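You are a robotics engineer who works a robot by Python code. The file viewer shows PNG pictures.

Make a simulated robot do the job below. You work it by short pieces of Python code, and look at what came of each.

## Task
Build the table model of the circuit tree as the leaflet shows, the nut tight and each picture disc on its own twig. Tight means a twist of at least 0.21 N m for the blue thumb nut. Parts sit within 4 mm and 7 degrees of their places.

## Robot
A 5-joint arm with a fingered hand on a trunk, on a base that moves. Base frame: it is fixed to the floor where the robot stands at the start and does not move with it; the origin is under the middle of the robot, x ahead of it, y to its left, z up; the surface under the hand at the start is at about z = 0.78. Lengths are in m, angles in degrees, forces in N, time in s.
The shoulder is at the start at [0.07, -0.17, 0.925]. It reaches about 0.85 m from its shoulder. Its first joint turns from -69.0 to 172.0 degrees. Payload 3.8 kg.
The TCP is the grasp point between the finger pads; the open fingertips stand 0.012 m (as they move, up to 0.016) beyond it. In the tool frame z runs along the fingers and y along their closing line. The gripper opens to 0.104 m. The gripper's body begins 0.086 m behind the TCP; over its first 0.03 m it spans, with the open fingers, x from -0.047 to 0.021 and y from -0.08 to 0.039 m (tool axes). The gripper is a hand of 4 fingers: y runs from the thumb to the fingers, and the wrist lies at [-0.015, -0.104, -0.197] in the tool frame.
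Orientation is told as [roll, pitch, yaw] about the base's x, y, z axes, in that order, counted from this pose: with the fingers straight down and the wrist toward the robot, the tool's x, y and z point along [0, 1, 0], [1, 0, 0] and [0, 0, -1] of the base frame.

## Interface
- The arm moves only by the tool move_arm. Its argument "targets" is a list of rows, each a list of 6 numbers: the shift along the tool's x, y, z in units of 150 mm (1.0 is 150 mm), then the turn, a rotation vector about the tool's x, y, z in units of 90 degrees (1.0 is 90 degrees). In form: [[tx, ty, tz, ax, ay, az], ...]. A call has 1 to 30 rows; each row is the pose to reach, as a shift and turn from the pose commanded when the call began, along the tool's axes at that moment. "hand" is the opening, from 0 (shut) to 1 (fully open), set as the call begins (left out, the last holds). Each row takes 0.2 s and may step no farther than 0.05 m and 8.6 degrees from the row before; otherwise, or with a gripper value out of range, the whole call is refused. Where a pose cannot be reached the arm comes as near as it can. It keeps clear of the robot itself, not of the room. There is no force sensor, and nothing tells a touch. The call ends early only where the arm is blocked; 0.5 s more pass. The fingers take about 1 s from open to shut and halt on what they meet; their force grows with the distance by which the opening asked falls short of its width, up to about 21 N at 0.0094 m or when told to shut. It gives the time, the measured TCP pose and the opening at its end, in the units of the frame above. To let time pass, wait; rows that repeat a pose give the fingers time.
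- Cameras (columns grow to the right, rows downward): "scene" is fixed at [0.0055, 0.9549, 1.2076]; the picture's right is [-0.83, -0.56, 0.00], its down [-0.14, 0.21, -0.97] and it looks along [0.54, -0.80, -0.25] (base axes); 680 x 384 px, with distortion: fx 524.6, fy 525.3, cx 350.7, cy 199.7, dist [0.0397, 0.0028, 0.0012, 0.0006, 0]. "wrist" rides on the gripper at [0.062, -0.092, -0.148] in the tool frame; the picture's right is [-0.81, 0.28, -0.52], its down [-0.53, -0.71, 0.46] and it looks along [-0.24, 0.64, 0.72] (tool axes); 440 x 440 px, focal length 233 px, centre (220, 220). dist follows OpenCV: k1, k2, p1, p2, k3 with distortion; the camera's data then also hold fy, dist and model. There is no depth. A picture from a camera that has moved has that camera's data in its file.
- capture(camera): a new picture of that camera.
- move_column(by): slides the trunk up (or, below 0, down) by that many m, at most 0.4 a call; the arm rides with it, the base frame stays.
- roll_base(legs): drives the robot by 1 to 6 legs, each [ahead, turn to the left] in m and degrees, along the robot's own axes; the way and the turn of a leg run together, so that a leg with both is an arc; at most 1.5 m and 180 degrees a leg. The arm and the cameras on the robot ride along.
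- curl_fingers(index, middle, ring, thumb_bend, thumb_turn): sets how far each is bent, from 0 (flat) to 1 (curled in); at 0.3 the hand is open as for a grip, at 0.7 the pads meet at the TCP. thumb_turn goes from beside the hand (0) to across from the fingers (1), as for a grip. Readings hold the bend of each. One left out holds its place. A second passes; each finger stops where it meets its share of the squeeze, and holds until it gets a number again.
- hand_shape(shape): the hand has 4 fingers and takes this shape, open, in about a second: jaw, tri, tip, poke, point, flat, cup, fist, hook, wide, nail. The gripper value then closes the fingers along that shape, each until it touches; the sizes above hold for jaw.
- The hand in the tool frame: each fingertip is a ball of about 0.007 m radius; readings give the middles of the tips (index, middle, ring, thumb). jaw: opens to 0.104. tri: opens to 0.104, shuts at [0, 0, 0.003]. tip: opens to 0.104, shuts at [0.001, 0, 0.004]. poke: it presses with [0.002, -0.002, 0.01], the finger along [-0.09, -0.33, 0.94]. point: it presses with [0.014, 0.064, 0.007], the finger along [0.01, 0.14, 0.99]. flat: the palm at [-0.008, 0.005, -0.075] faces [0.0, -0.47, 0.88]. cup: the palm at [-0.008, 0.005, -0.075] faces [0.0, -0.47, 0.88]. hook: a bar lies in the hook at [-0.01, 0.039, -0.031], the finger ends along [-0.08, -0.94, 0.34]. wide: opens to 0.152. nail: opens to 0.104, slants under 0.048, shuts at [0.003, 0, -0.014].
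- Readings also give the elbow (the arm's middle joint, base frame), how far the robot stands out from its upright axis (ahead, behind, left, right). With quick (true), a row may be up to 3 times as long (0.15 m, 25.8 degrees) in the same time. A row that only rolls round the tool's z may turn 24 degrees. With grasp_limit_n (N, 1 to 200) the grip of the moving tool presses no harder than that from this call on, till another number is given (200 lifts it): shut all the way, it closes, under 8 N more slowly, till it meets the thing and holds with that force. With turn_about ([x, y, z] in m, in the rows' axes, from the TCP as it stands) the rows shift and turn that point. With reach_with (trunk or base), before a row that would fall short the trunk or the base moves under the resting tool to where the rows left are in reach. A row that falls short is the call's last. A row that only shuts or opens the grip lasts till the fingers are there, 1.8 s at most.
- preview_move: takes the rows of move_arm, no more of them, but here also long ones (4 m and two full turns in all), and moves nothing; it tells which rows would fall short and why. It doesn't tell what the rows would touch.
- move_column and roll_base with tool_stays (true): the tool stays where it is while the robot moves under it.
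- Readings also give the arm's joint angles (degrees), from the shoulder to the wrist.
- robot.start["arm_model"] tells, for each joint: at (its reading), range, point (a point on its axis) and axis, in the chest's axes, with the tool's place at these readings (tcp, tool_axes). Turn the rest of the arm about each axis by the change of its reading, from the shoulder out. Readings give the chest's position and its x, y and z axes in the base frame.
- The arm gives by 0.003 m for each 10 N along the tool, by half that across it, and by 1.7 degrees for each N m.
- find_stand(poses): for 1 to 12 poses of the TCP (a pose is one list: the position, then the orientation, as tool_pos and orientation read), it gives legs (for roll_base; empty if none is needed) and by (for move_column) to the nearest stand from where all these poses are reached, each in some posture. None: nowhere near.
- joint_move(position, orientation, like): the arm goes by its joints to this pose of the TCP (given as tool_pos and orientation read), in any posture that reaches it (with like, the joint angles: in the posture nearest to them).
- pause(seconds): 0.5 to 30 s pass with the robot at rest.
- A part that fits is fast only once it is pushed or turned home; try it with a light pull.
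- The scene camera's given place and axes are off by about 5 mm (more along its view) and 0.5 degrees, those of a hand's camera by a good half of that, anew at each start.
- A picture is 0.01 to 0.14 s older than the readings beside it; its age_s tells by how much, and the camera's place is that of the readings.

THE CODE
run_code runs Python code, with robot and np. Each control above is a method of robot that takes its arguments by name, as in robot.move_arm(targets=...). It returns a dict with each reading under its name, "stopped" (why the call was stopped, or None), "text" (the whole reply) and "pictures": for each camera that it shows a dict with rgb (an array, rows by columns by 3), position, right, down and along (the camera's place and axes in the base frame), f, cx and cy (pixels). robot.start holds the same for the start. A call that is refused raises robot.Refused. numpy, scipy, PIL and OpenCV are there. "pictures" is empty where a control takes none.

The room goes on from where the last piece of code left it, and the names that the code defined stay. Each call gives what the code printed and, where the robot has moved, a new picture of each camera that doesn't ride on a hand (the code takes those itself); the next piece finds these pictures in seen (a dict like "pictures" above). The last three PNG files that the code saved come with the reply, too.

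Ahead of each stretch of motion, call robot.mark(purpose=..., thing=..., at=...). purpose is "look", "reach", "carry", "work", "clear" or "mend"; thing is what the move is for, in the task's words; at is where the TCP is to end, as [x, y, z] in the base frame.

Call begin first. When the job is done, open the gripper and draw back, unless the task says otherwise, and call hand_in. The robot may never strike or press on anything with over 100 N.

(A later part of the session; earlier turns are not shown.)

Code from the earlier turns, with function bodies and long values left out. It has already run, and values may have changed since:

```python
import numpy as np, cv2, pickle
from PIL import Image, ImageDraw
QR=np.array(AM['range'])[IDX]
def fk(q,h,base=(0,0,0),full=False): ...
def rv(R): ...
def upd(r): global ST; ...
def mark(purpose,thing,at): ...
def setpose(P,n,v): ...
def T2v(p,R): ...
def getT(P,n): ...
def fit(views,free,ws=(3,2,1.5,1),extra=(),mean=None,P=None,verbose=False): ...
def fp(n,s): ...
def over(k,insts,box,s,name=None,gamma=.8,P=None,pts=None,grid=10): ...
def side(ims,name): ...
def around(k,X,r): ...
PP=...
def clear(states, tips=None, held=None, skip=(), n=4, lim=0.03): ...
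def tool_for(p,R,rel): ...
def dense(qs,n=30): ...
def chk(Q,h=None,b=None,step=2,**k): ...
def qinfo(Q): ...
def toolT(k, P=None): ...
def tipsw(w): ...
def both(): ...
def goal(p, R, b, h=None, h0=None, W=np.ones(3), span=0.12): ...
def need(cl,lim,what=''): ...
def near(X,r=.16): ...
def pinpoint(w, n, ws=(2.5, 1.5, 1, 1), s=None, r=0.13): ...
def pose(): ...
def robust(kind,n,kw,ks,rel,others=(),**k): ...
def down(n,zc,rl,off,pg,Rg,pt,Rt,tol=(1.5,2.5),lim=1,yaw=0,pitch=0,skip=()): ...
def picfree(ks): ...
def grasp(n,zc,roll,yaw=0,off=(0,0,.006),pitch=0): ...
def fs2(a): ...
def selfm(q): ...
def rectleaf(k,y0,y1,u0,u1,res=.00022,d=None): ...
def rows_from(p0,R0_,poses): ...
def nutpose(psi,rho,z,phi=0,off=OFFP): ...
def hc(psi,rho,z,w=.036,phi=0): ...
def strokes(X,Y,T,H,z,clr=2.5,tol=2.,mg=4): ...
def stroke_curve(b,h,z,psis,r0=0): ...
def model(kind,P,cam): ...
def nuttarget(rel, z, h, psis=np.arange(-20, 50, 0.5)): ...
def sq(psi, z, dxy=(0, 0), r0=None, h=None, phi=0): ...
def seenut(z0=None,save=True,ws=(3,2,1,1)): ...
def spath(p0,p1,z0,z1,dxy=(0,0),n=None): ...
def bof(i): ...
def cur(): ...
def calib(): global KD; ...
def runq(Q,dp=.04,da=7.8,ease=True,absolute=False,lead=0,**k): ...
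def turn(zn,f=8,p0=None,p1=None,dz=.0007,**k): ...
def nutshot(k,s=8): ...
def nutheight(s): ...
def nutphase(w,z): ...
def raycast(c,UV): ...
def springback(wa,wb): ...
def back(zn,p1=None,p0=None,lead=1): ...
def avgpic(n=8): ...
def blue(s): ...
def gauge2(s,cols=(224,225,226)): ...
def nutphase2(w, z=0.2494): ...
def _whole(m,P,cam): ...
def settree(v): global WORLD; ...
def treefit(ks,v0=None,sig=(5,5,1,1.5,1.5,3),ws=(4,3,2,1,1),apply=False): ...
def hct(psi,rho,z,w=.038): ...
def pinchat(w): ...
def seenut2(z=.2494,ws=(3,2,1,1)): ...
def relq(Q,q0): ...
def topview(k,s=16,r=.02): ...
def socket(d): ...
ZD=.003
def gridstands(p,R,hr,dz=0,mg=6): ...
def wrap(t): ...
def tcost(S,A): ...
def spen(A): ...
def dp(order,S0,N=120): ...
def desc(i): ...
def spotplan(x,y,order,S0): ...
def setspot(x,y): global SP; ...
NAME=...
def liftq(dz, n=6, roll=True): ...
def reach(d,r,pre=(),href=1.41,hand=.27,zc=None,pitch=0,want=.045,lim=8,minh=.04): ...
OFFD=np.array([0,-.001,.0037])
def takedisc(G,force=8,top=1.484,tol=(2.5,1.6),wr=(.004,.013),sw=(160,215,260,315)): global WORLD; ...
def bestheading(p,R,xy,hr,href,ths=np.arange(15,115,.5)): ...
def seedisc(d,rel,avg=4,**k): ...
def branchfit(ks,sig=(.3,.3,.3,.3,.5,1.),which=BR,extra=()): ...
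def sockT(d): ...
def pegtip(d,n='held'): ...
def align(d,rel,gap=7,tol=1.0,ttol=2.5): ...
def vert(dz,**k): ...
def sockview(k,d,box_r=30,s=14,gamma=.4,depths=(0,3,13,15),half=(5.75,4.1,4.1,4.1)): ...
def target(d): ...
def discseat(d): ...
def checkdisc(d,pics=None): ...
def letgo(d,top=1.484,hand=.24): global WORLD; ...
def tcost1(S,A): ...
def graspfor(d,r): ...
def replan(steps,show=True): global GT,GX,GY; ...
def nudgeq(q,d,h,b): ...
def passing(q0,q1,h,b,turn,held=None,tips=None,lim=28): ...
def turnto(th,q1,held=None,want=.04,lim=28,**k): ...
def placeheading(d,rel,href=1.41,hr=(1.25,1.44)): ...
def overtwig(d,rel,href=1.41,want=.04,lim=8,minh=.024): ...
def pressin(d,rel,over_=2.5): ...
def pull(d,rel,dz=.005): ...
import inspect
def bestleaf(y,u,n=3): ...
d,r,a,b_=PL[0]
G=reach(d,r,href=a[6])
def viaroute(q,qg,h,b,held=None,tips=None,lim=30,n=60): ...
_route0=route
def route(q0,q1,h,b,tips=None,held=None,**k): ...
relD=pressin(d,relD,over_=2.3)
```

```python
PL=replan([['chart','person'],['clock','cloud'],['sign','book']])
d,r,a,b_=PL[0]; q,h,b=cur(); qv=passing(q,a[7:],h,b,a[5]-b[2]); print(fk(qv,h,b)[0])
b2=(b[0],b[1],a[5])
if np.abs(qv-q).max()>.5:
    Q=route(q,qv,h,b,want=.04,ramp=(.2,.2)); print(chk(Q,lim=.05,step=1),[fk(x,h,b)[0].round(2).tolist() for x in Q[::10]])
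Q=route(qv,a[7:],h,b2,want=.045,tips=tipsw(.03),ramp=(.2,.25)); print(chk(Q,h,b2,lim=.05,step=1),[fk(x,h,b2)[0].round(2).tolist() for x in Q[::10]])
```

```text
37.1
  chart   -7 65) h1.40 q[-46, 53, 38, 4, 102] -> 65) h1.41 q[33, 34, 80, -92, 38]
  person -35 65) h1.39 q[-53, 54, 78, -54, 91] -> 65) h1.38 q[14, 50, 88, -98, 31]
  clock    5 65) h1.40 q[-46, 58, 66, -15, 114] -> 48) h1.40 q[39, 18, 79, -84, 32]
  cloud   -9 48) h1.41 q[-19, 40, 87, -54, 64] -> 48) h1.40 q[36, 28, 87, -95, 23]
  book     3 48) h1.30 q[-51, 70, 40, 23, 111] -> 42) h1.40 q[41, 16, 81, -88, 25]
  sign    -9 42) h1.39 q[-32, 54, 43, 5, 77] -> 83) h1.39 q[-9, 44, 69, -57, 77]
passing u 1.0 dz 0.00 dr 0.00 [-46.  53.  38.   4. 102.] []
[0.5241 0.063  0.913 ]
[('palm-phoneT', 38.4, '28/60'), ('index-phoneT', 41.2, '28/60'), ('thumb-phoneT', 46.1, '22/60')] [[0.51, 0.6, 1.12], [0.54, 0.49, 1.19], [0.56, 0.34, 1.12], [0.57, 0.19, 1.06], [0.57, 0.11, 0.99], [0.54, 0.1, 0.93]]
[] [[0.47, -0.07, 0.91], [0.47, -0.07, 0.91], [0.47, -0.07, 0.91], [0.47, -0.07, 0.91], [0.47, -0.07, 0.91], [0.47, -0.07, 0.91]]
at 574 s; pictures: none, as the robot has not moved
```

```python
mark('reach',NAME[d],graspfor(d,r)[0]); turnto(a[5],a[7:],hand=.27)
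calib(); q,h,b=cur(); n=d+'0'; w,s=both(); vv=pinpoint(w,n); pg,Rg,rel=grasp(n,ZD,r,off=OFFD,pitch=0); pt,Rt=toolT(w); print('to go',((pg-pt)*1000).round(1),np.degrees(rv(Rg@Rt.T)).round(1),'width',ST['width'])
side([over(w,vv,around(w,pg,60),6),over(s,vv,around(s,pg+[0,0,.02],40),9)],'a.png')
G=dict(d=d,n=n,r=r,zc=ZD,pitch=0,pg=pg,Rg=Rg,pt=pt,Rt=Rt); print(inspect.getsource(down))
```

```text
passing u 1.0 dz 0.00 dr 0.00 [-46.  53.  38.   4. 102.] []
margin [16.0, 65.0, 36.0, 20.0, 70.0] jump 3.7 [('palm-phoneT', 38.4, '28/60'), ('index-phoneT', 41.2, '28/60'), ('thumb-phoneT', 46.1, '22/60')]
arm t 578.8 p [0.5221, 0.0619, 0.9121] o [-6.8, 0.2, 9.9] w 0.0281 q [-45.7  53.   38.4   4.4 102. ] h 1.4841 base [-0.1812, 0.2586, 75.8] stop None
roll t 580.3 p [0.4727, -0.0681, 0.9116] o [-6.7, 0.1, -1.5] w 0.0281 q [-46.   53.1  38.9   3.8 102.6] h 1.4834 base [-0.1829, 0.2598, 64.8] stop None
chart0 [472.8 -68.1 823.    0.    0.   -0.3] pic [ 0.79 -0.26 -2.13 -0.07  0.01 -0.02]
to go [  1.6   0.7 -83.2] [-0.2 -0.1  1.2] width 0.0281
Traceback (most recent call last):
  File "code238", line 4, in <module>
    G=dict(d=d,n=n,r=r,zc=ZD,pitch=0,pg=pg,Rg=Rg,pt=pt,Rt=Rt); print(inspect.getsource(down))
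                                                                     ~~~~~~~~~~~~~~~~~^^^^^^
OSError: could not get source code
at 580 s; pictures: scene, a.png
```

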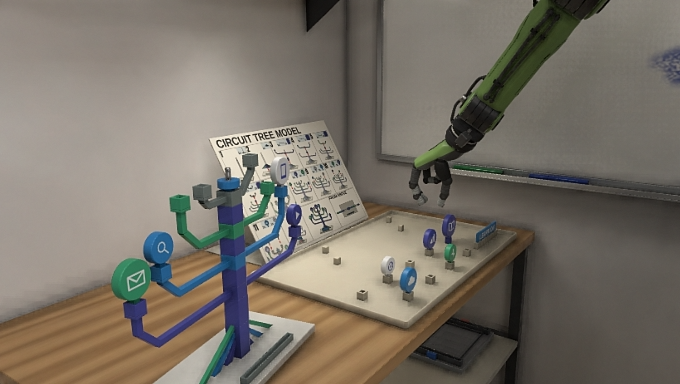

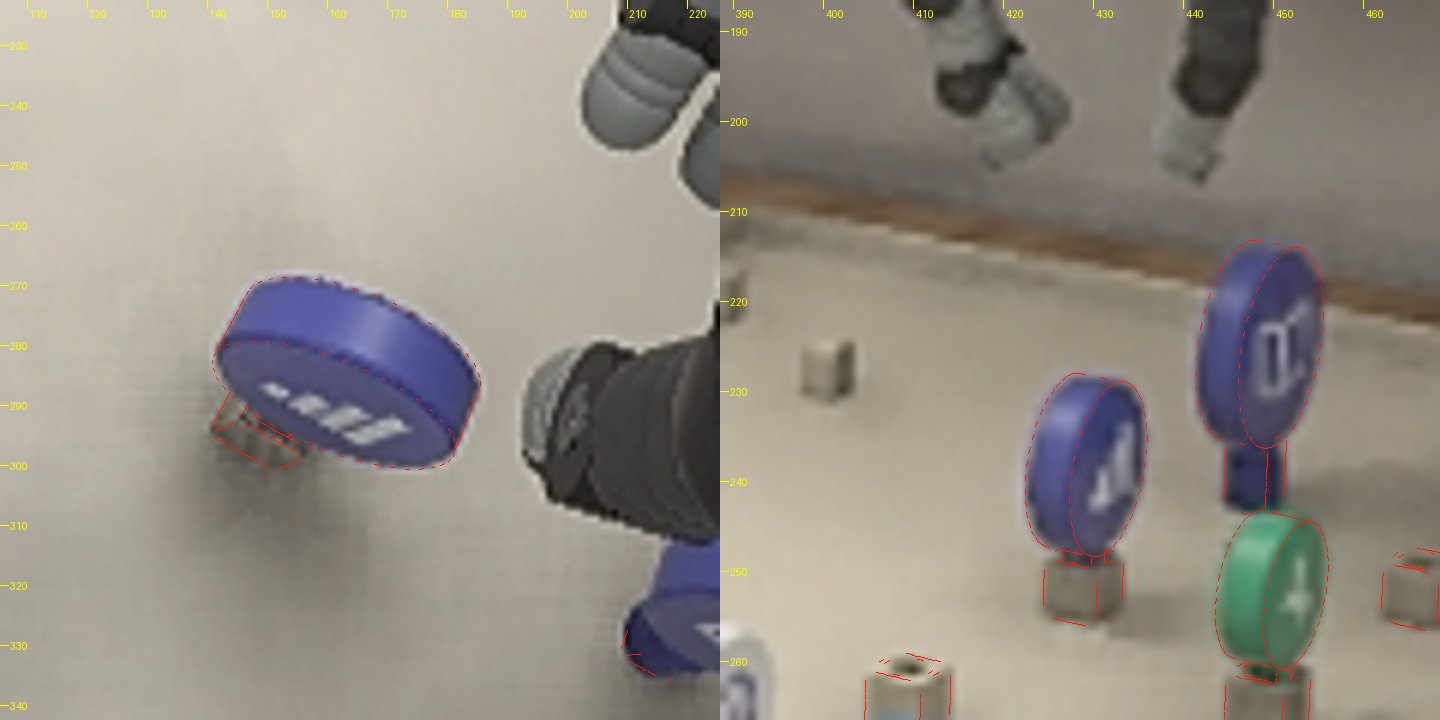

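```python
relD=takedisc(G,tol=(2.5,2.0))
```

```text
off along x 0.7, along closing 1.6, down 83.2 [-0.2 -0.1  1.2]
 [('index-h_chart', 21.7), ('middle-h_chart', 22.8), ('thumb-h_chart', 23.8)]
col t 581.8 p [0.4716, -0.0679, 0.8291] o [-6.7, 0.1, -1.5] w 0.0281 q [-46.1  53.2  38.9   3.8 102.7] h 1.3987 base [-0.1829, 0.2598, 64.8] stop None
chart0 [472.9 -68.3 823.    0.    0.   -0.9] pic [ 0.6  -0.46 -0.76  0.04  0.01 -0.05]
left [ 1.3  0.7 -0.2]
arm t 583.1 p [0.4732, -0.0652, 0.8299] o [-6.7, 0.2, -1.5] w 0.0084 q [-46.3  53.2  39.2   3.6 102.8] h 1.3987 base [-0.1829, 0.2598, 64.8] stop None
   tips [[0.0079, 0.012, 0.0038], [-0.0089, 0.0114, 0.0041], [-0.0003, -0.0128, 0.0019]]
col t 584.7 p [0.4708, -0.067, 0.9122] o [-6.7, 0.2, -1.5] w 0.0082 q [-46.   53.   39.    3.7 102.6] h 1.4847 base [-0.1829, 0.2598, 64.8] stop None
   tips 0.0082 [[0.0079, 0.0111, 0.0042], [-0.0077, 0.0109, 0.0064], [-0.0003, -0.0121, 0.0032]]
held [471.1 -68.2 907.1   2.5   0.7  -2.4] score 0.64 tries 4 sd [0.4, 0.3, 0.6, 0.5, 0.5, 1.1] change in hand [-0.7 -0.8  0.2] [ 2.6  0.4 -1.5]
at 585 s; pictures: scene, b.png, a.png
```

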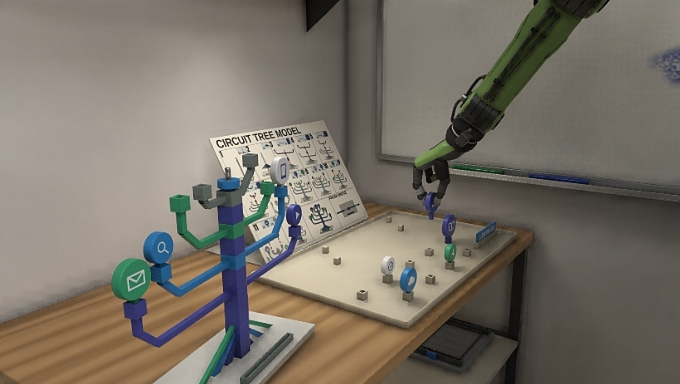

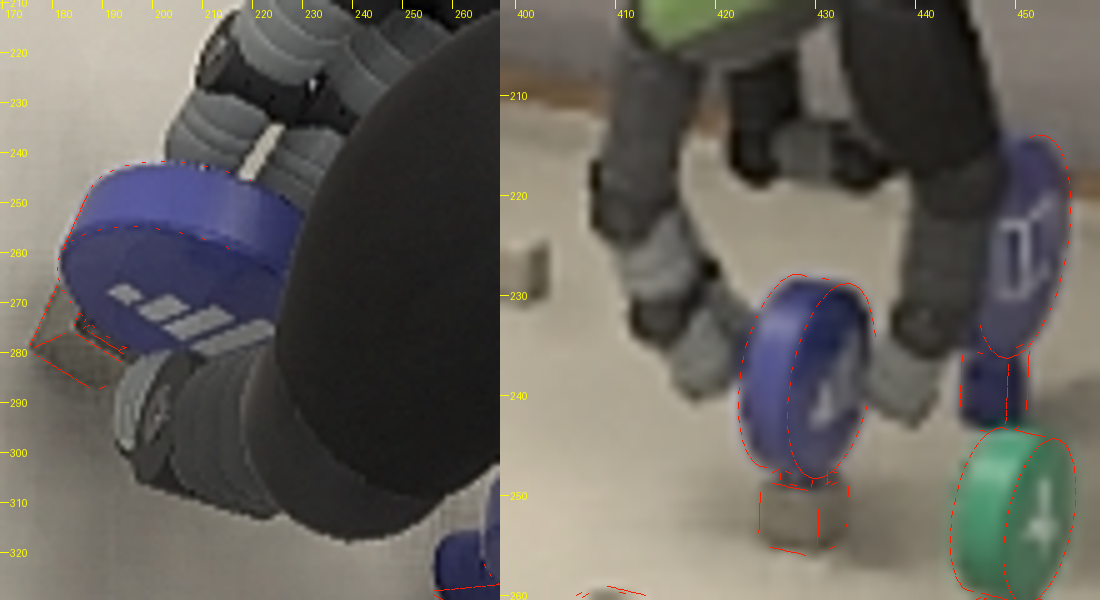

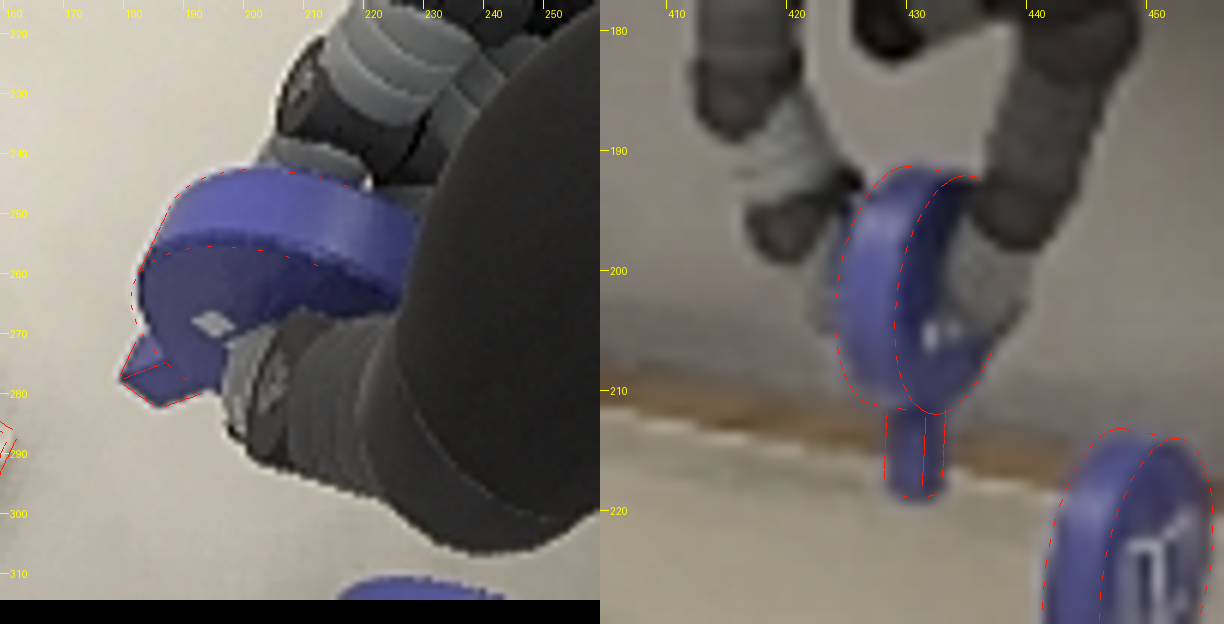

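```python
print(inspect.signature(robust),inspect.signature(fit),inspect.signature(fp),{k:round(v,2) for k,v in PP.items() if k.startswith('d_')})
w,s=avgpic(6); vv=near(pose()[0],.25); pf=picfree([w]); fit({w:vv},pf,ws=(3,2,1),mean={a_:0 for a_ in pf})
pt,Rt=toolT(w); R0=G['Rt'].T@getT(PP,'chart0')[1]
rel0=(relD[0]+Rt.T@np.array([0,-.0006,0]),R0)
setpose(PP,'held',T2v(pt+Rt@rel0[0],Rt@rel0[1])); it=[('d_chart','held')]
i0=over(w,it,around(w,getT(PP,'held')[0]-[0,0,.01],32),10)
r2=robust('d_chart','held',w,s,rel0,vv,tries=1,sig=(1.5,1.5,1.5,.7,.7,.7),spread=(1,1,1,1,1,1),good=.5)
side([i0,over(w,it,around(w,getT(PP,'held')[0]-[0,0,.01],32),10)],'a.png')
```

```text
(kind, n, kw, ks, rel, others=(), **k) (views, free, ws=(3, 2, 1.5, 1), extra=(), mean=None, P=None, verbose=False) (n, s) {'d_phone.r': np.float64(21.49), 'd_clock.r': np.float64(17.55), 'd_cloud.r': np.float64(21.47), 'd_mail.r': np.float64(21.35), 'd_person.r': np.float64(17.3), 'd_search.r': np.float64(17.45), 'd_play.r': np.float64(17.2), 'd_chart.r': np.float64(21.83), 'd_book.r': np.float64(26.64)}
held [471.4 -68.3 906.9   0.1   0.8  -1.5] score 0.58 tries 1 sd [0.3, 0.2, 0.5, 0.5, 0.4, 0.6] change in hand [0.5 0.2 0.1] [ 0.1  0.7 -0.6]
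at 585 s; pictures: a.png
```

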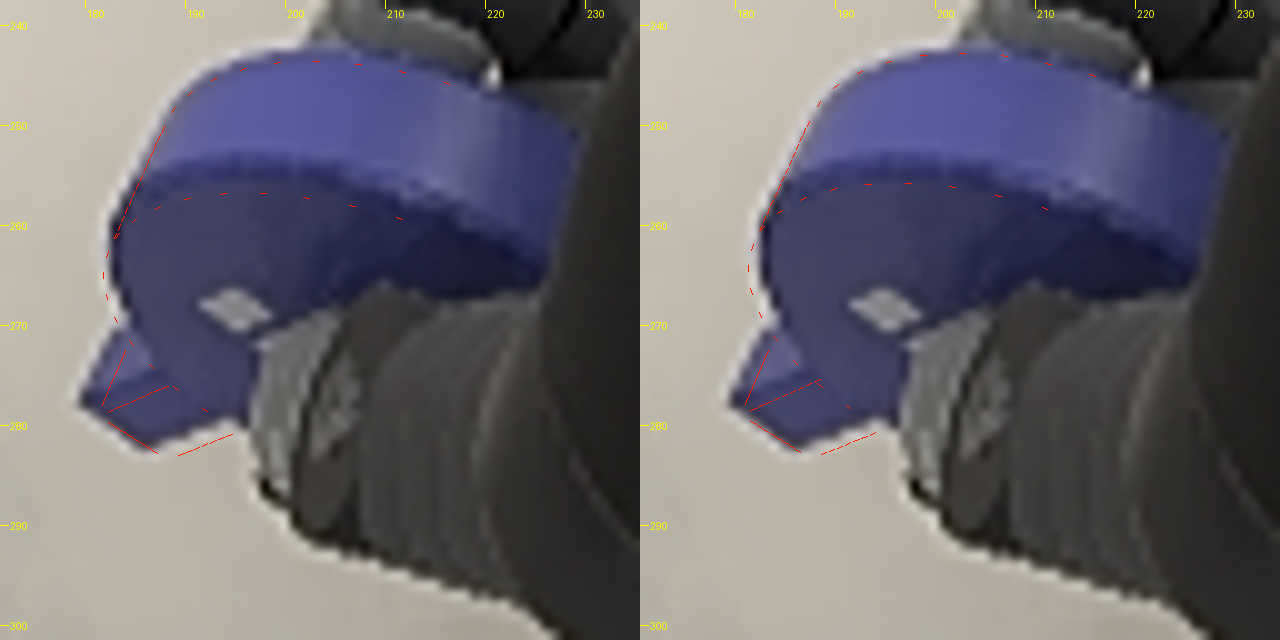

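```python
print({k:round(float(v),2) for k,v in PP.items() if k.startswith('disc') or k.startswith('peg') or k.startswith('foot')})
ims=[]
for rr in (21.83,21.45):
    PP['d_chart.r']=rr
    r2=robust('d_chart','held',w,s,relD,vv,tries=10,sig=(2,2,2,4,4,4),spread=(1,1,1,3,3,3),good=.9)
    ims.append(over(w,it,around(w,getT(PP,'held')[0]-[0,0,.01],32),10)); ims.append(over(s,it,around(s,getT(PP,'held')[0]-[0,0,.007],20),16))
Image.fromarray(np.vstack([np.hstack([np.array(ims[0])[:640,:640],np.array(ims[1])[:640,:640]]),np.hstack([np.array(ims[2])[:640,:640],np.array(ims[3])[:640,:640]])])).save('a.png')
```

```text
{'disc.t': 11.93, 'peg.a': 3.92, 'peg.h': 16.0, 'foot.a': 5.92, 'foot.h': 18.81}
held [471.  -68.2 907.2   2.7   0.6  -2.8] score 0.64 tries 10 sd [0.5, 0.3, 0.6, 0.5, 0.6, 1.3] change in hand [-0.  -0.1 -0. ] [ 0.1 -0.1 -0.3]
held [470.7 -67.7 907.6   2.3   0.7  -3.2] score 0.64 tries 10 sd [0.5, 0.3, 0.5, 0.5, 0.6, 1.2] change in hand [ 0.5 -0.4 -0.5] [-0.2 -0.  -0.8]
at 585 s; pictures: a.png
```

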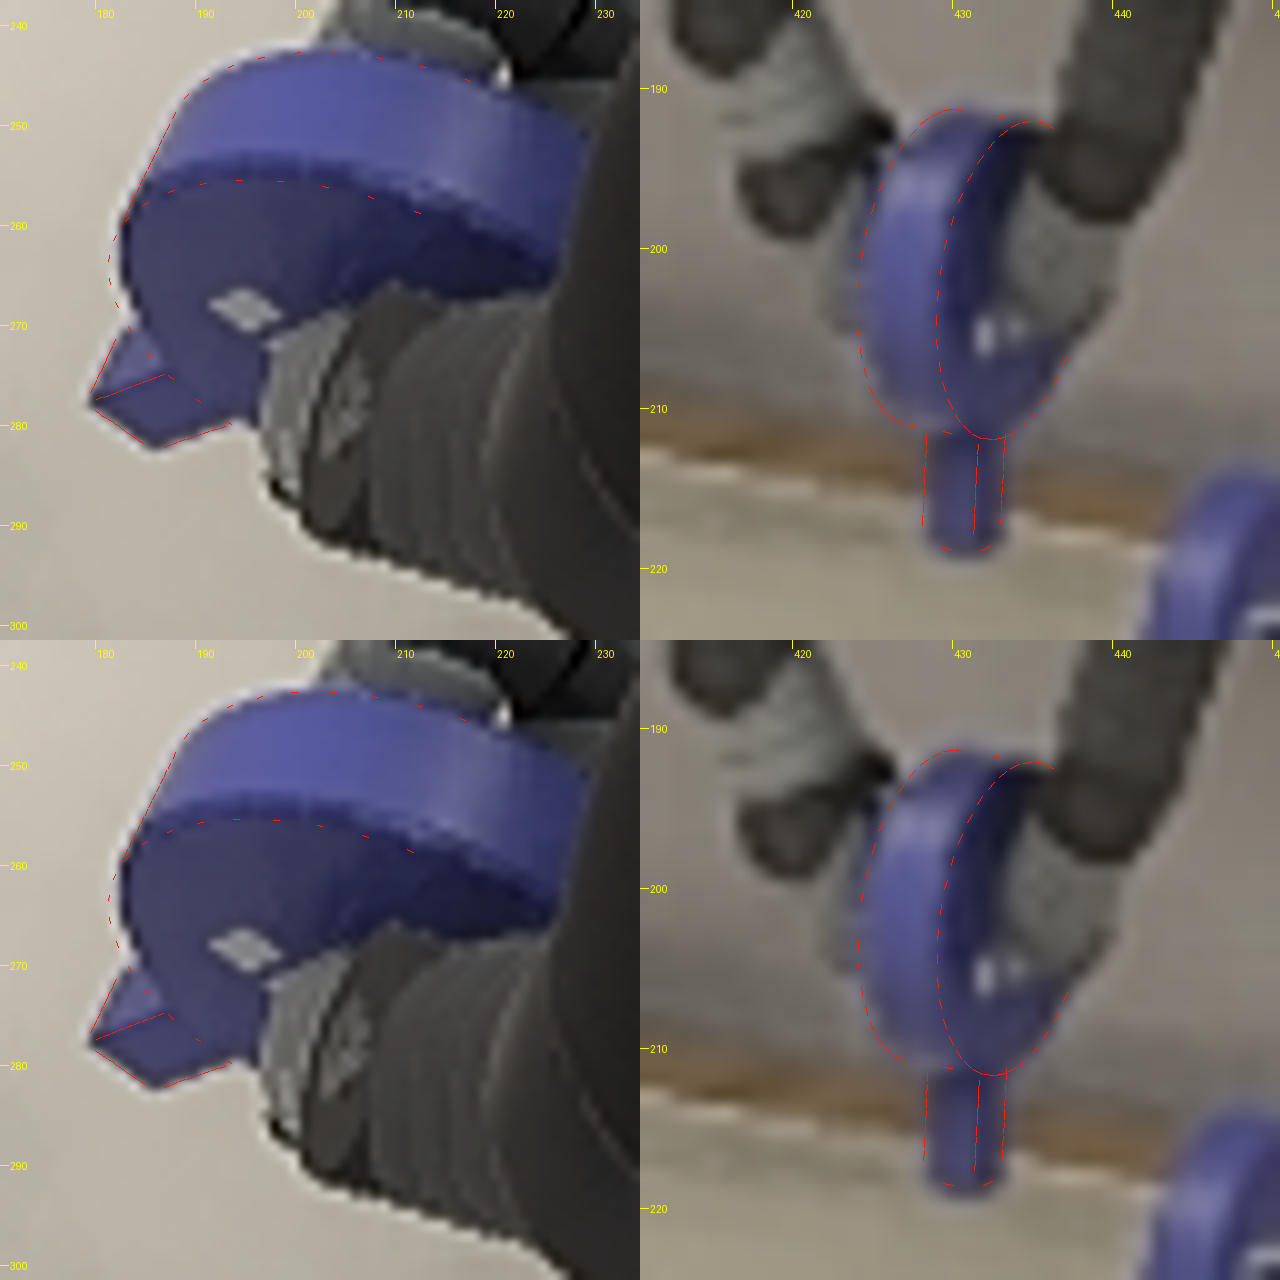

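```python
PP['d_chart.r']=21.6; relD=robust('d_chart','held',w,s,r2,vv,tries=1,sig=(1,1,1,1,1,1),spread=(1,1,1,1,1,1),good=.5)
a=placeheading(d,relD,b_[6]); mark('carry',NAME[d],tool_for(*target(d),relD)[0]); turnto(a[5],a[7:],held=('d_'+d,)+relD,lim=15); relD=overtwig(d,relD,href=a[6])
```

```text
held [470.7 -67.8 907.6   2.4   0.5  -3.2] score 0.64 tries 1 sd [0.3, 0.2, 0.5, 0.4, 0.4, 0.8] change in hand [-0.1 -0.   0.1] [ 0.1 -0.1 -0. ]
place from (-0.18 0.26 66) h1.41 q[32, 35, 81, -92, 37]
passing u 0.0 dz 0.00 dr 0.00 [-46.  53.  39.   4. 103.] []
roll t 585.4 p [0.4776, -0.0545, 0.9137] o [-6.9, 0.2, -0.6] w 0.0082 q [-46.2  53.2  39.2   3.6 102.8] h 1.4859 base [-0.1811, 0.2574, 66.1] stop None
goal [ 32.6  35.   80.7 -92.5  36.4] 1.404 margin 22 self 49 tilt left 0.0 way down 0.082
margin [4.0, 31.0, 40.0, 7.0, 70.0] jump 8.8 [('middle-grayT', -0.7, '35/60'), ('index-grayT', 8.9, '35/60'), ('held-greenT', 9.1, '35/60'), ('held-rim', 14.0, '0/60')]
Traceback (most recent call last):
  File "code242", line 2, in <module>
    a=placeheading(d,relD,b_[6]); mark('carry',NAME[d],tool_for(*target(d),relD)[0]); turnto(a[5],a[7:],held=('d_'+d,)+relD,lim=15); relD=overtwig(d,relD,href=a[6])
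                                                                                                                                          ~~~~~~~~^^^^^^^^^^^^^^^^^^
  File "code205", line 12, in overtwig
    Q=route(q,qg,h,b,held=held,want=want,keepR=.5,ramp=(.2,.2)); need(chk(Q,held=held,lim=.06,step=1),lim,qinfo(Q))
                                                                 ~~~~^^^^^^^^^^^^^^^^^^^^^^^^^^^^^^^^^^^^^^^^^^^^^^
Blocked: too close: [('middle-grayT', -0.7, '35/60'), ('index-grayT', 8.9, '35/60'), ('held-greenT', 9.1, '35/60'), ('held-rim', 14.0, '0/60')]
at 585 s; pictures: scene
```

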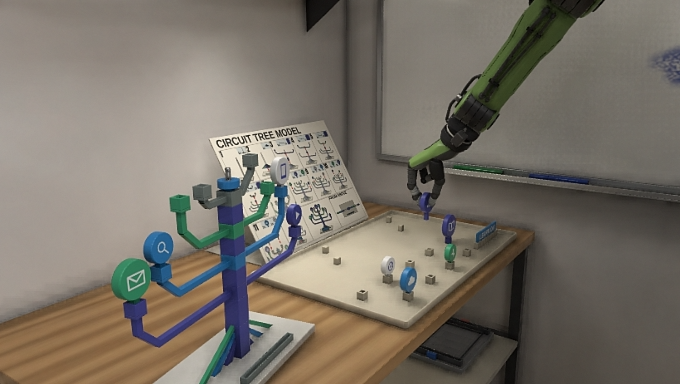

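```python
def pathcost(Q,h,b,q0):
    A=np.array([q0]+list(Q)); P=np.array([fk(x,h,b)[0] for x in A])
    return np.linalg.norm(np.diff(A,axis=0)*[1,1,1,.7,.5],axis=1).sum()/200+np.linalg.norm(np.diff(P,axis=0),axis=1).sum()
def viaQ(q,qg,h,b,pts,n=60):
    # via points given as (share of the way, TCP place)
    V=[q]
    for u,p in pts:
        qu=q+(qg-q)*u
        for _ in range(3): qu=np.clip(nudgeq(qu,np.array(p)-fk(qu,h,b)[0],h,b),QR[:,0]+5,QR[:,1]-5)
        V.append(qu)
    return dense(V+[qg],n)
def route(q0,q1,h,b,tips=None,held=None,good=24,verbose=True,**k):
    kk={'skip':k['skip']} if 'skip' in k else {}
    def ev(Q):
        A=np.array(Q); cl=chk(Q,h,b,held=held,tips=tips,lim=.06,step=2,**kk); v=cl[0][1] if cl else 60.
        ok=np.minimum(A-QR[:,0],QR[:,1]-A).min()>3 and selfm(A).min()>2
        return v-(0 if ok else 100),pathcost(Q,h,b,q0)
    Q=_route0(q0,q1,h,b,tips=tips,held=held,**k); res=[ev(Q)+(Q,'direct')]
    ends=[clear([(x,h,b)],held=held,tips=tips,lim=.06,**kk) for x in(q0,q1)]; good=min([good]+[e[0][1]-4 for e in ends if e])
    if res[0][0]<good and 'init' not in k:
        p0,p1=fk(q0,h,b)[0],fk(q1,h,b)[0]; ys=sorted([p0[1],p1[1]])
        for nm,x,z in(('front',.41,1.02),('front high',.43,1.12),('over',.52,1.2),('front low',.40,.96)):
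            yy=[y for y in(.28,.47) if ys[0]+.05<y<ys[1]-.05] or [np.mean(ys)]
            pts=sorted([((y-p0[1])/(p1[1]-p0[1]),(x+(.47-y)*.2,y,z-(.47-y)*.2)) for y in yy])
            try: Q2=_route0(q0,q1,h,b,tips=tips,held=held,init=viaQ(q0,q1,h,b,pts),**k); res.append(ev(Q2)+(Q2,nm))
            except Exception as e: print(nm,e)
    if verbose and len(res)>1: print([(t[3],round(t[0]),round(t[1],2)) for t in res])
    return min(res,key=lambda t:t[1]+max(0,good-t[0])*.05)[2]
calib(); q,h,b=cur(); held=('d_'+d,)+relD; tg=target(d); pp_,Rp_=tool_for(*tg,relD)
qg,hs,m,er=goal(pp_,Rp_,b,h0=a[6])
for _ in range(2): qg,_,m,er=goal(tg[0]-fk(qg,hs,b)[1]@relD[0],Rp_,b,h=hs)
Q=route(q,qg,h,b,held=held,want=.04,keepR=.5,ramp=(.2,.2)); print(chk(Q,held=held,lim=.06,step=1),qinfo(Q))
for x in Q[::6]+[Q[-1]]: print(x.round(),fk(x,h,b)[0].round(3))
```

```text
[('direct', 14, np.float64(3.84)), ('front', 37, np.float64(1.49)), ('front high', 41, np.float64(1.37)), ('over', 40, np.float64(1.37)), ('front low', 45, np.float64(1.41))]
[('thumb-phoneT', 40.1, '34/60'), ('camera-phoneT', 41.7, '25/60'), ('thumb-grayT', 43.8, '42/60'), ('held-stand', 45.8, '52/60')] margin [21.0, 58.0, 38.0, 22.0, 70.0] jump 1.7
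[-45.  53.  40.   2. 102.] [ 0.487 -0.044  0.914]
[-38.  55.  44.  -8.  95.] [0.534 0.018 0.921]
[-30.  57.  48. -18.  89.] [0.58  0.084 0.942]
[-22.  58.  52. -28.  82.] [0.618 0.149 0.974]
[-13.  58.  56. -38.  76.] [0.642 0.211 1.009]
[ -4.  57.  60. -48.  69.] [0.65  0.271 1.041]
[  5.  54.  65. -58.  62.] [0.642 0.332 1.069]
[ 13.  51.  69. -68.  56.] [0.62  0.394 1.094]
[ 20.  46.  74. -77.  49.] [0.587 0.458 1.117]
[ 27.  40.  78. -86.  42.] [0.544 0.52  1.143]
[ 33.  35.  81. -93.  36.] [0.505 0.567 1.167]
at 585 s; pictures: none, as the robot has not moved
```

```python
need(chk(Q,held=held,lim=.06,step=1),8,qinfo(Q)); need(clear([(qg,x,b) for x in np.linspace(h,hs,6)],lim=.04),3,'down')
mark('carry',NAME[d],pp_); runq(Q,absolute=True); relD=seedisc(d,relD)
```

```text
margin [21.0, 58.0, 38.0, 22.0, 70.0] jump 1.7 [('thumb-phoneT', 40.1, '34/60'), ('camera-phoneT', 41.7, '25/60'), ('thumb-grayT', 43.8, '42/60'), ('held-stand', 45.8, '52/60')]
down [('index-greenT', 19.6, '5/5'), ('middle-greenT', 19.9, '5/5'), ('thumb-greenT', 21.3, '5/5'), ('middle-grayT', 28.0, '5/5')]
arm t 586.7 p [0.4904, -0.0398, 0.912] o [-7.8, -1.1, 0.6] w 0.0081 q [-43.8  53.4  39.7   1.  100.2] h 1.4866 base [-0.1811, 0.2574, 66.0] stop None
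    out of reach, approached as far as the arm can: row 2 (row 2: the arm is stretched; short by 0.039 m and 4.0 degrees)
Traceback (most recent call last):
  File "code244", line 2, in <module>
    mark('carry',NAME[d],pp_); runq(Q,absolute=True); relD=seedisc(d,relD)
                               ~~~~^^^^^^^^^^^^^^^^^
  File "code158", line 13, in runq
    if 'out of reach' in r['text']: raise Blocked('fell short')
                                    ^^^^^^^^^^^^^^^^^^^^^^^^^^^
Blocked: fell short
at 587 s; pictures: scene
```

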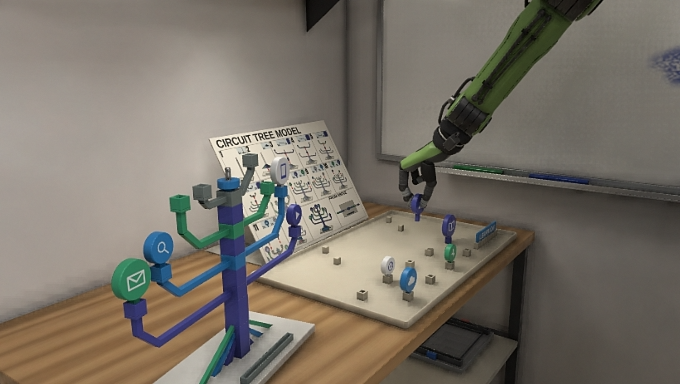

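```python
calib(); q,h,b=cur()
qg,hs,m,er=goal(pp_,Rp_,b,h0=a[6])
for _ in range(2): qg,_,m,er=goal(tg[0]-fk(qg,hs,b)[1]@relD[0],Rp_,b,h=hs)
p0,p1=fk(q,h,b)[0],fk(qg,h,b)[0]
Qi=viaQ(q,qg,h,b,[((y-p0[1])/(p1[1]-p0[1]),(.40+(.47-y)*.2,y,.98-(.47-y)*.2)) for y in(.28,.47)])
Q=_route0(q,qg,h,b,held=held,want=.04,keepR=.5,ramp=(.2,.2),init=Qi); print(chk(Q,held=held,lim=.06,step=1),qinfo(Q))
for x in Q[::6]+[Q[-1]]: print(x.round(),fk(x,h,b)[0].round(3))
```

```text
[('held-stand', 41.3, '52/60'), ('held-nutT', 43.9, '51/60'), ('held-grayT', 44.9, '49/60'), ('thumb-grayT', 45.5, '47/60')] margin [23.0, 58.0, 38.0, 22.0, 73.0] jump 1.7
[-43.  54.  40.  -1.  99.] [ 0.5   -0.03   0.913]
[-34.  55.  41. -11.  95.] [0.549 0.018 0.924]
[-25.  56.  42. -21.  90.] [0.6   0.065 0.952]
[-16.  58.  43. -31.  84.] [0.638 0.112 0.986]
[ -7.  58.  46. -41.  79.] [0.661 0.163 1.018]
[  1.  57.  51. -51.  73.] [0.666 0.223 1.046]
[  8.  55.  58. -61.  66.] [0.655 0.292 1.069]
[ 14.  51.  65. -70.  59.] [0.628 0.367 1.091]
[ 20.  46.  73. -79.  51.] [0.588 0.444 1.115]
[ 27.  40.  79. -87.  43.] [0.542 0.514 1.144]
[ 33.  35.  81. -93.  36.] [0.505 0.567 1.171]
at 587 s; pictures: none, as the robot has not moved
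```

```python
cands=[]
for x0 in(.36,.39,.42):
  for z0 in(1.0,1.06,1.12,1.17):
    for ys in((.30,),(.40,),(.25,.45)):
        Qi=viaQ(q,qg,h,b,[((y-p0[1])/(p1[1]-p0[1]),(x0+(.47-y)*.2,y,z0-(.47-y)*.25)) for y in ys]); A=np.array(Qi)
        if np.minimum(A-QR[:,0],QR[:,1]-A).min()<5 or selfm(A).min()<2: continue
        cl=chk(Qi,held=held,lim=.06,step=4); cands.append((pathcost(Qi,h,b,q),cl[0][1] if cl else 60,x0,z0,ys,Qi))
cands.sort(key=lambda t:t[0]+max(0,30-t[1])*.05)
for c in cands[:8]: print(round(c[0],2),c[1:5])
Q=cands[0][5]; print(chk(Q,held=held,lim=.06,step=1),qinfo(Q))
for x in Q[::12]: print(x.round(),fk(x,h,b)[0].round(3))
```

```text
1.63 (37.6, 0.42, 1.06, (0.25, 0.45))
1.75 (44.7, 0.39, 1.06, (0.25, 0.45))
1.73 (29.3, 0.42, 1.17, (0.3,))
1.8 (33.8, 0.39, 1.17, (0.3,))
1.74 (28.3, 0.36, 1.12, (0.3,))
1.87 (41.8, 0.36, 1.06, (0.25, 0.45))
1.87 (39.0, 0.36, 1.17, (0.3,))
1.94 (42.2, 0.39, 1.12, (0.25, 0.45))
[('held-grayT', 37.2, '169/181'), ('index-nutT', 42.0, '149/181'), ('held-greenT', 43.4, '171/181'), ('index-grayT', 44.0, '155/181')] margin [22.0, 58.0, 38.0, 17.0, 72.0] jump 1.1
[-44.  53.  40.   1. 100.] [ 0.493 -0.038  0.914]
[-44.  56.  53.  -9.  96.] [0.509 0.042 0.916]
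[-43.  59.  65. -19.  92.] [0.508 0.114 0.923]
[-43.  60.  76. -28.  87.] [0.497 0.173 0.935]
[-42.  61.  85. -37.  83.] [0.481 0.218 0.95 ]
[-41.  62.  92. -46.  79.] [0.468 0.246 0.967]
[-40.  62.  97. -54.  75.] [0.46  0.259 0.983]
[-39.  62. 100. -62.  71.] [0.461 0.256 0.999]
[-36.  61. 100. -70.  66.] [0.467 0.243 1.011]
[-30.  57. 100. -78.  62.] [0.459 0.249 1.013]
[-20.  50.  99. -87.  58.] [0.441 0.283 1.009]
[ -9.  43.  98. -93.  54.] [0.421 0.345 1.012]
[  2.  38.  96. -97.  50.] [0.417 0.418 1.035]
[ 12.  36.  94. -98.  45.] [0.437 0.479 1.079]
[ 22.  35.  88. -96.  41.] [0.468 0.526 1.122]
[ 33.  35.  81. -93.  36.] [0.505 0.567 1.171]
at 587 s; pictures: none, as the robot has not moved
```

```python
def bez(Q,n=80):
    A=np.array(Q); u=np.linspace(0,1,len(A))[:,None]; B=lambda u:np.hstack([(1-u)**3,3*u*(1-u)**2,3*u*u*(1-u),u**3])
    M=B(u); Cn=np.linalg.lstsq(M[:,1:3],A-M[:,[0]]*A[0]-M[:,[3]]*A[-1],rcond=None)[0]
    return list(B(np.linspace(0,1,n+1)[:,None])@np.vstack([A[0],Cn,A[-1]]))
res=[]
for c in cands[:14]:
    Qb=bez(c[5]); A=np.array(Qb)
    if np.minimum(A-QR[:,0],QR[:,1]-A).min()<5 or selfm(A).min()<2: continue
    cl=chk(Qb,held=held,lim=.06,step=2); res.append((pathcost(Qb,h,b,q),cl[0][1] if cl else 60,c[2:5],Qb))
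res.sort(key=lambda t:t[0]+max(0,30-t[1])*.05)
for c in res[:6]: print(round(c[0],2),c[1:3])
Q=res[0][3]; print(chk(Q,held=held,lim=.06,step=1),qinfo(Q))
for x in Q[::8]: print(x.round(),fk(x,h,b)[0].round(3))
```

```text
1.63 (33.8, (0.39, 1.06, (0.25, 0.45)))
1.71 (32.6, (0.42, 1.12, (0.25, 0.45)))
1.71 (42.0, (0.36, 1.06, (0.25, 0.45)))
1.8 (44.2, (0.39, 1.12, (0.25, 0.45)))
1.87 (29.7, (0.36, 1.17, (0.3,)))
1.88 (50.6, (0.36, 1.12, (0.25, 0.45)))
[('held-grayT', 33.8, '76/81'), ('index-nutT', 36.0, '70/81'), ('index-stand', 37.6, '71/81'), ('middle-stand', 37.8, '71/81')] margin [19.0, 58.0, 37.0, 16.0, 72.0] jump 3.0
[-44.  53.  40.   1. 100.] [ 0.493 -0.038  0.914]
[-46.  61.  62. -12.  94.] [0.515 0.099 0.933]
[-47.  64.  79. -27.  87.] [0.492 0.186 0.948]
[-45.  64.  92. -43.  81.] [0.461 0.233 0.964]
[-42.  61. 101. -58.  74.] [0.436 0.255 0.982]
[-36.  57. 106. -72.  68.] [0.419 0.268 0.997]
[-28.  51. 107. -84.  61.] [0.408 0.284 1.009]
[-17.  46. 105. -93.  55.] [0.404 0.319 1.018]
[ -3.  41. 100. -98.  49.] [0.414 0.381 1.035]
[ 13.  37.  92. -99.  42.] [0.446 0.469 1.078]
[ 33.  35.  81. -93.  36.] [0.505 0.567 1.171]
at 587 s; pictures: none, as the robot has not moved
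```

```python
need(clear([(qg,x,b) for x in np.linspace(h,hs,6)],lim=.04),3,'down')
mark('carry',NAME[d],pp_); runq(Q,absolute=True); relD=seedisc(d,relD)
```

```text
down [('index-greenT', 19.6, '5/5'), ('thumb-greenT', 21.3, '5/5'), ('middle-greenT', 22.5, '5/5'), ('middle-grayT', 29.6, '5/5')]
arm t 591.9 p [0.4998, 0.564, 1.1727] o [-9.0, -1.0, 13.1] w 0.0083 q [ 31.9  35.3  83.1 -93.4  36.7] h 1.4866 base [-0.1811, 0.2574, 66.0] stop None
held [ 499.3  563.8 1168.5   -1.6   -1.2   12.6] score 0.63 tries 1 sd [0.3, 0.2, 0.2, 0.4, 0.4, 0.7] change in hand [-0.4 -0.5 -1.4] [-1.9 -0.3  1.6]
   peg tip from the mouth [-2.9 -1.7 77.5] tilt [-1.6 -1.2  1.3]
at 592 s; pictures: scene, a.png
```

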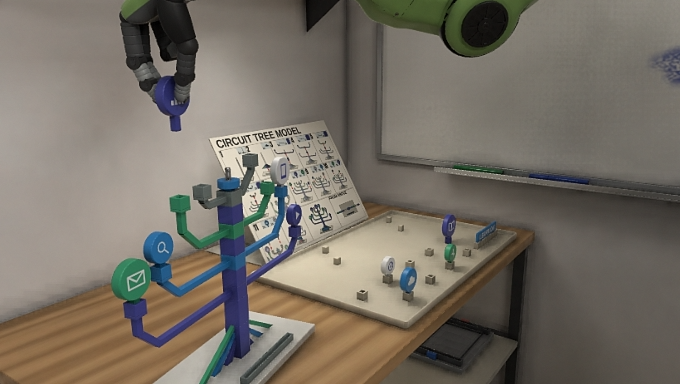

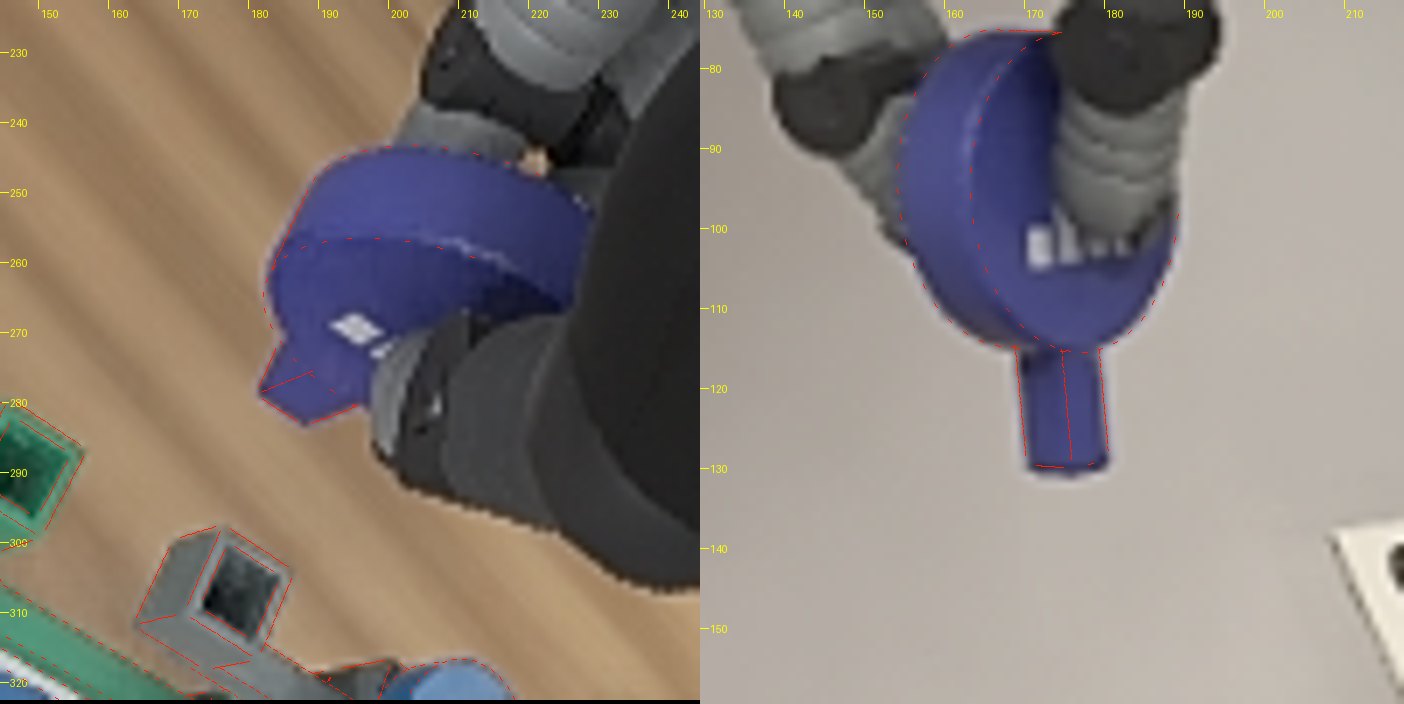

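```python
relD=align(d,relD,gap=8,tol=1.15)
```

```text
col t 593.3 p [0.4997, 0.5647, 1.1048] o [-9.0, -1.0, 13.1] w 0.0083 q [ 32.   35.2  82.9 -93.2  36.7] h 1.4164 base [-0.1811, 0.2574, 66.0] stop None
held [ 500.   564.3 1099.3   -1.6   -1.1   13.3] score 0.60 tries 1 sd [0.3, 0.2, 0.2, 0.5, 0.5, 0.8] change in hand [0.2 0.2 0.1] [-0.   0.1  0.7]
   peg tip from the mouth [-2.1 -1.4  8.3] tilt [-1.6 -1.1  1.9]
   correct [-2.1 -1.4  8.3] [-1.6 -1.1  1.9] left [-0.4 -0.3 -0.3]
arm t 594.6 p [0.5015, 0.5658, 1.101] o [-7.9, -0.1, 10.4] w 0.0081 q [ 32.9  35.   81.  -93.7  38.8] h 1.4164 base [-0.1811, 0.2574, 66.0] stop None
held [ 501.1  564.9 1096.2    2.     0.7   12.6] score 0.63 tries 1 sd [0.2, 0.2, 0.2, 0.5, 0.4, 0.7] change in hand [ 0.3 -0.2  0.1] [2.5 0.9 2. ]
   peg tip from the mouth [-2.3  1.3  5.2] tilt [2.  0.7 1.3]
   correct [-2.3  1.3  5.2] [2.  0.7 1.3] left [1.7 1.4 1.1]
arm t 595.2 p [0.5056, 0.5637, 1.0994] o [-8.2, 0.4, 9.5] w 0.0081 q [ 33.4  35.1  79.6 -93.6  38.9] h 1.4164 base [-0.1811, 0.2574, 66.0] stop None
held [ 504.1  563.1 1094.4    2.1    1.3   12.1] score 0.65 tries 1 sd [0.2, 0.2, 0.2, 0.5, 0.4, 0.6] change in hand [ 0.  -0.1 -0.3] [ 0.2 -0.   0.2]
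   peg tip from the mouth [ 0.  -1.   3.4] tilt [2.1 1.3 0.8]
at 595 s; pictures: scene, a.png
```

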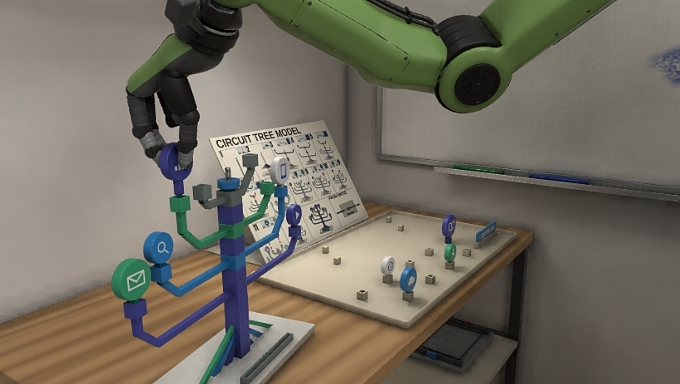

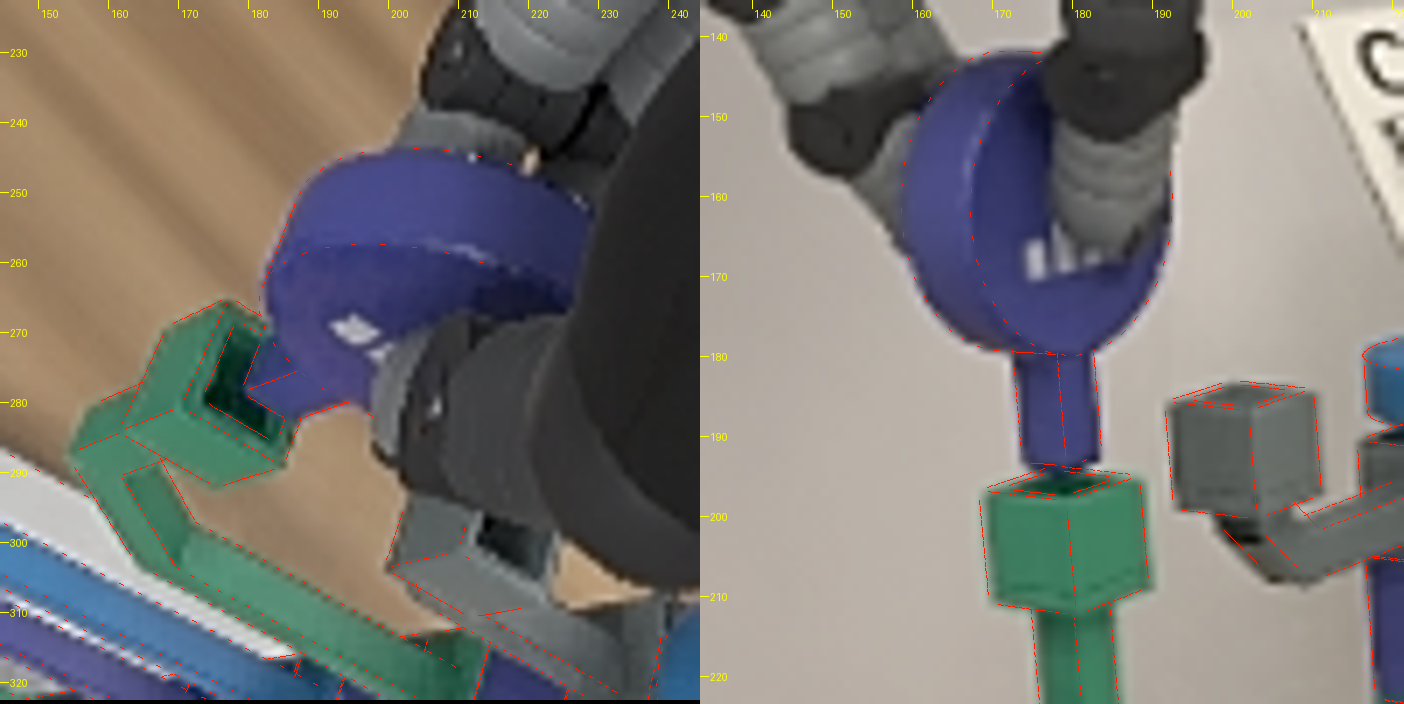

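```python
relD=pressin(d,relD,over_=2.3)
```

```text
at the seat [('index-greenT', 17.6, '0/0'), ('middle-greenT', 19.1, '0/0'), ('thumb-greenT', 19.1, '0/0')]
col t 596.1 p [0.504, 0.5643, 1.0823] o [-8.0, 0.3, 9.7] w 0.0076 q [ 33.6  35.1  79.9 -93.8  38.8] h 1.3984 base [-0.1811, 0.2574, 66.0] stop None
held [ 503.3  563.7 1078.4    2.1    0.2   12.4] score 0.62 tries 1 sd [0.3, 0.2, 0.2, 1.0, 0.7, 0.7] change in hand [-0.1  0.1  0.2] [-0.  -0.9  0.3]
   peg tip from the mouth [  0.   -0.3 -12.6] tilt [2.2 0.2 1.1]
hand went -15.8 of -18.7
at 596 s; pictures: scene, a.png
```

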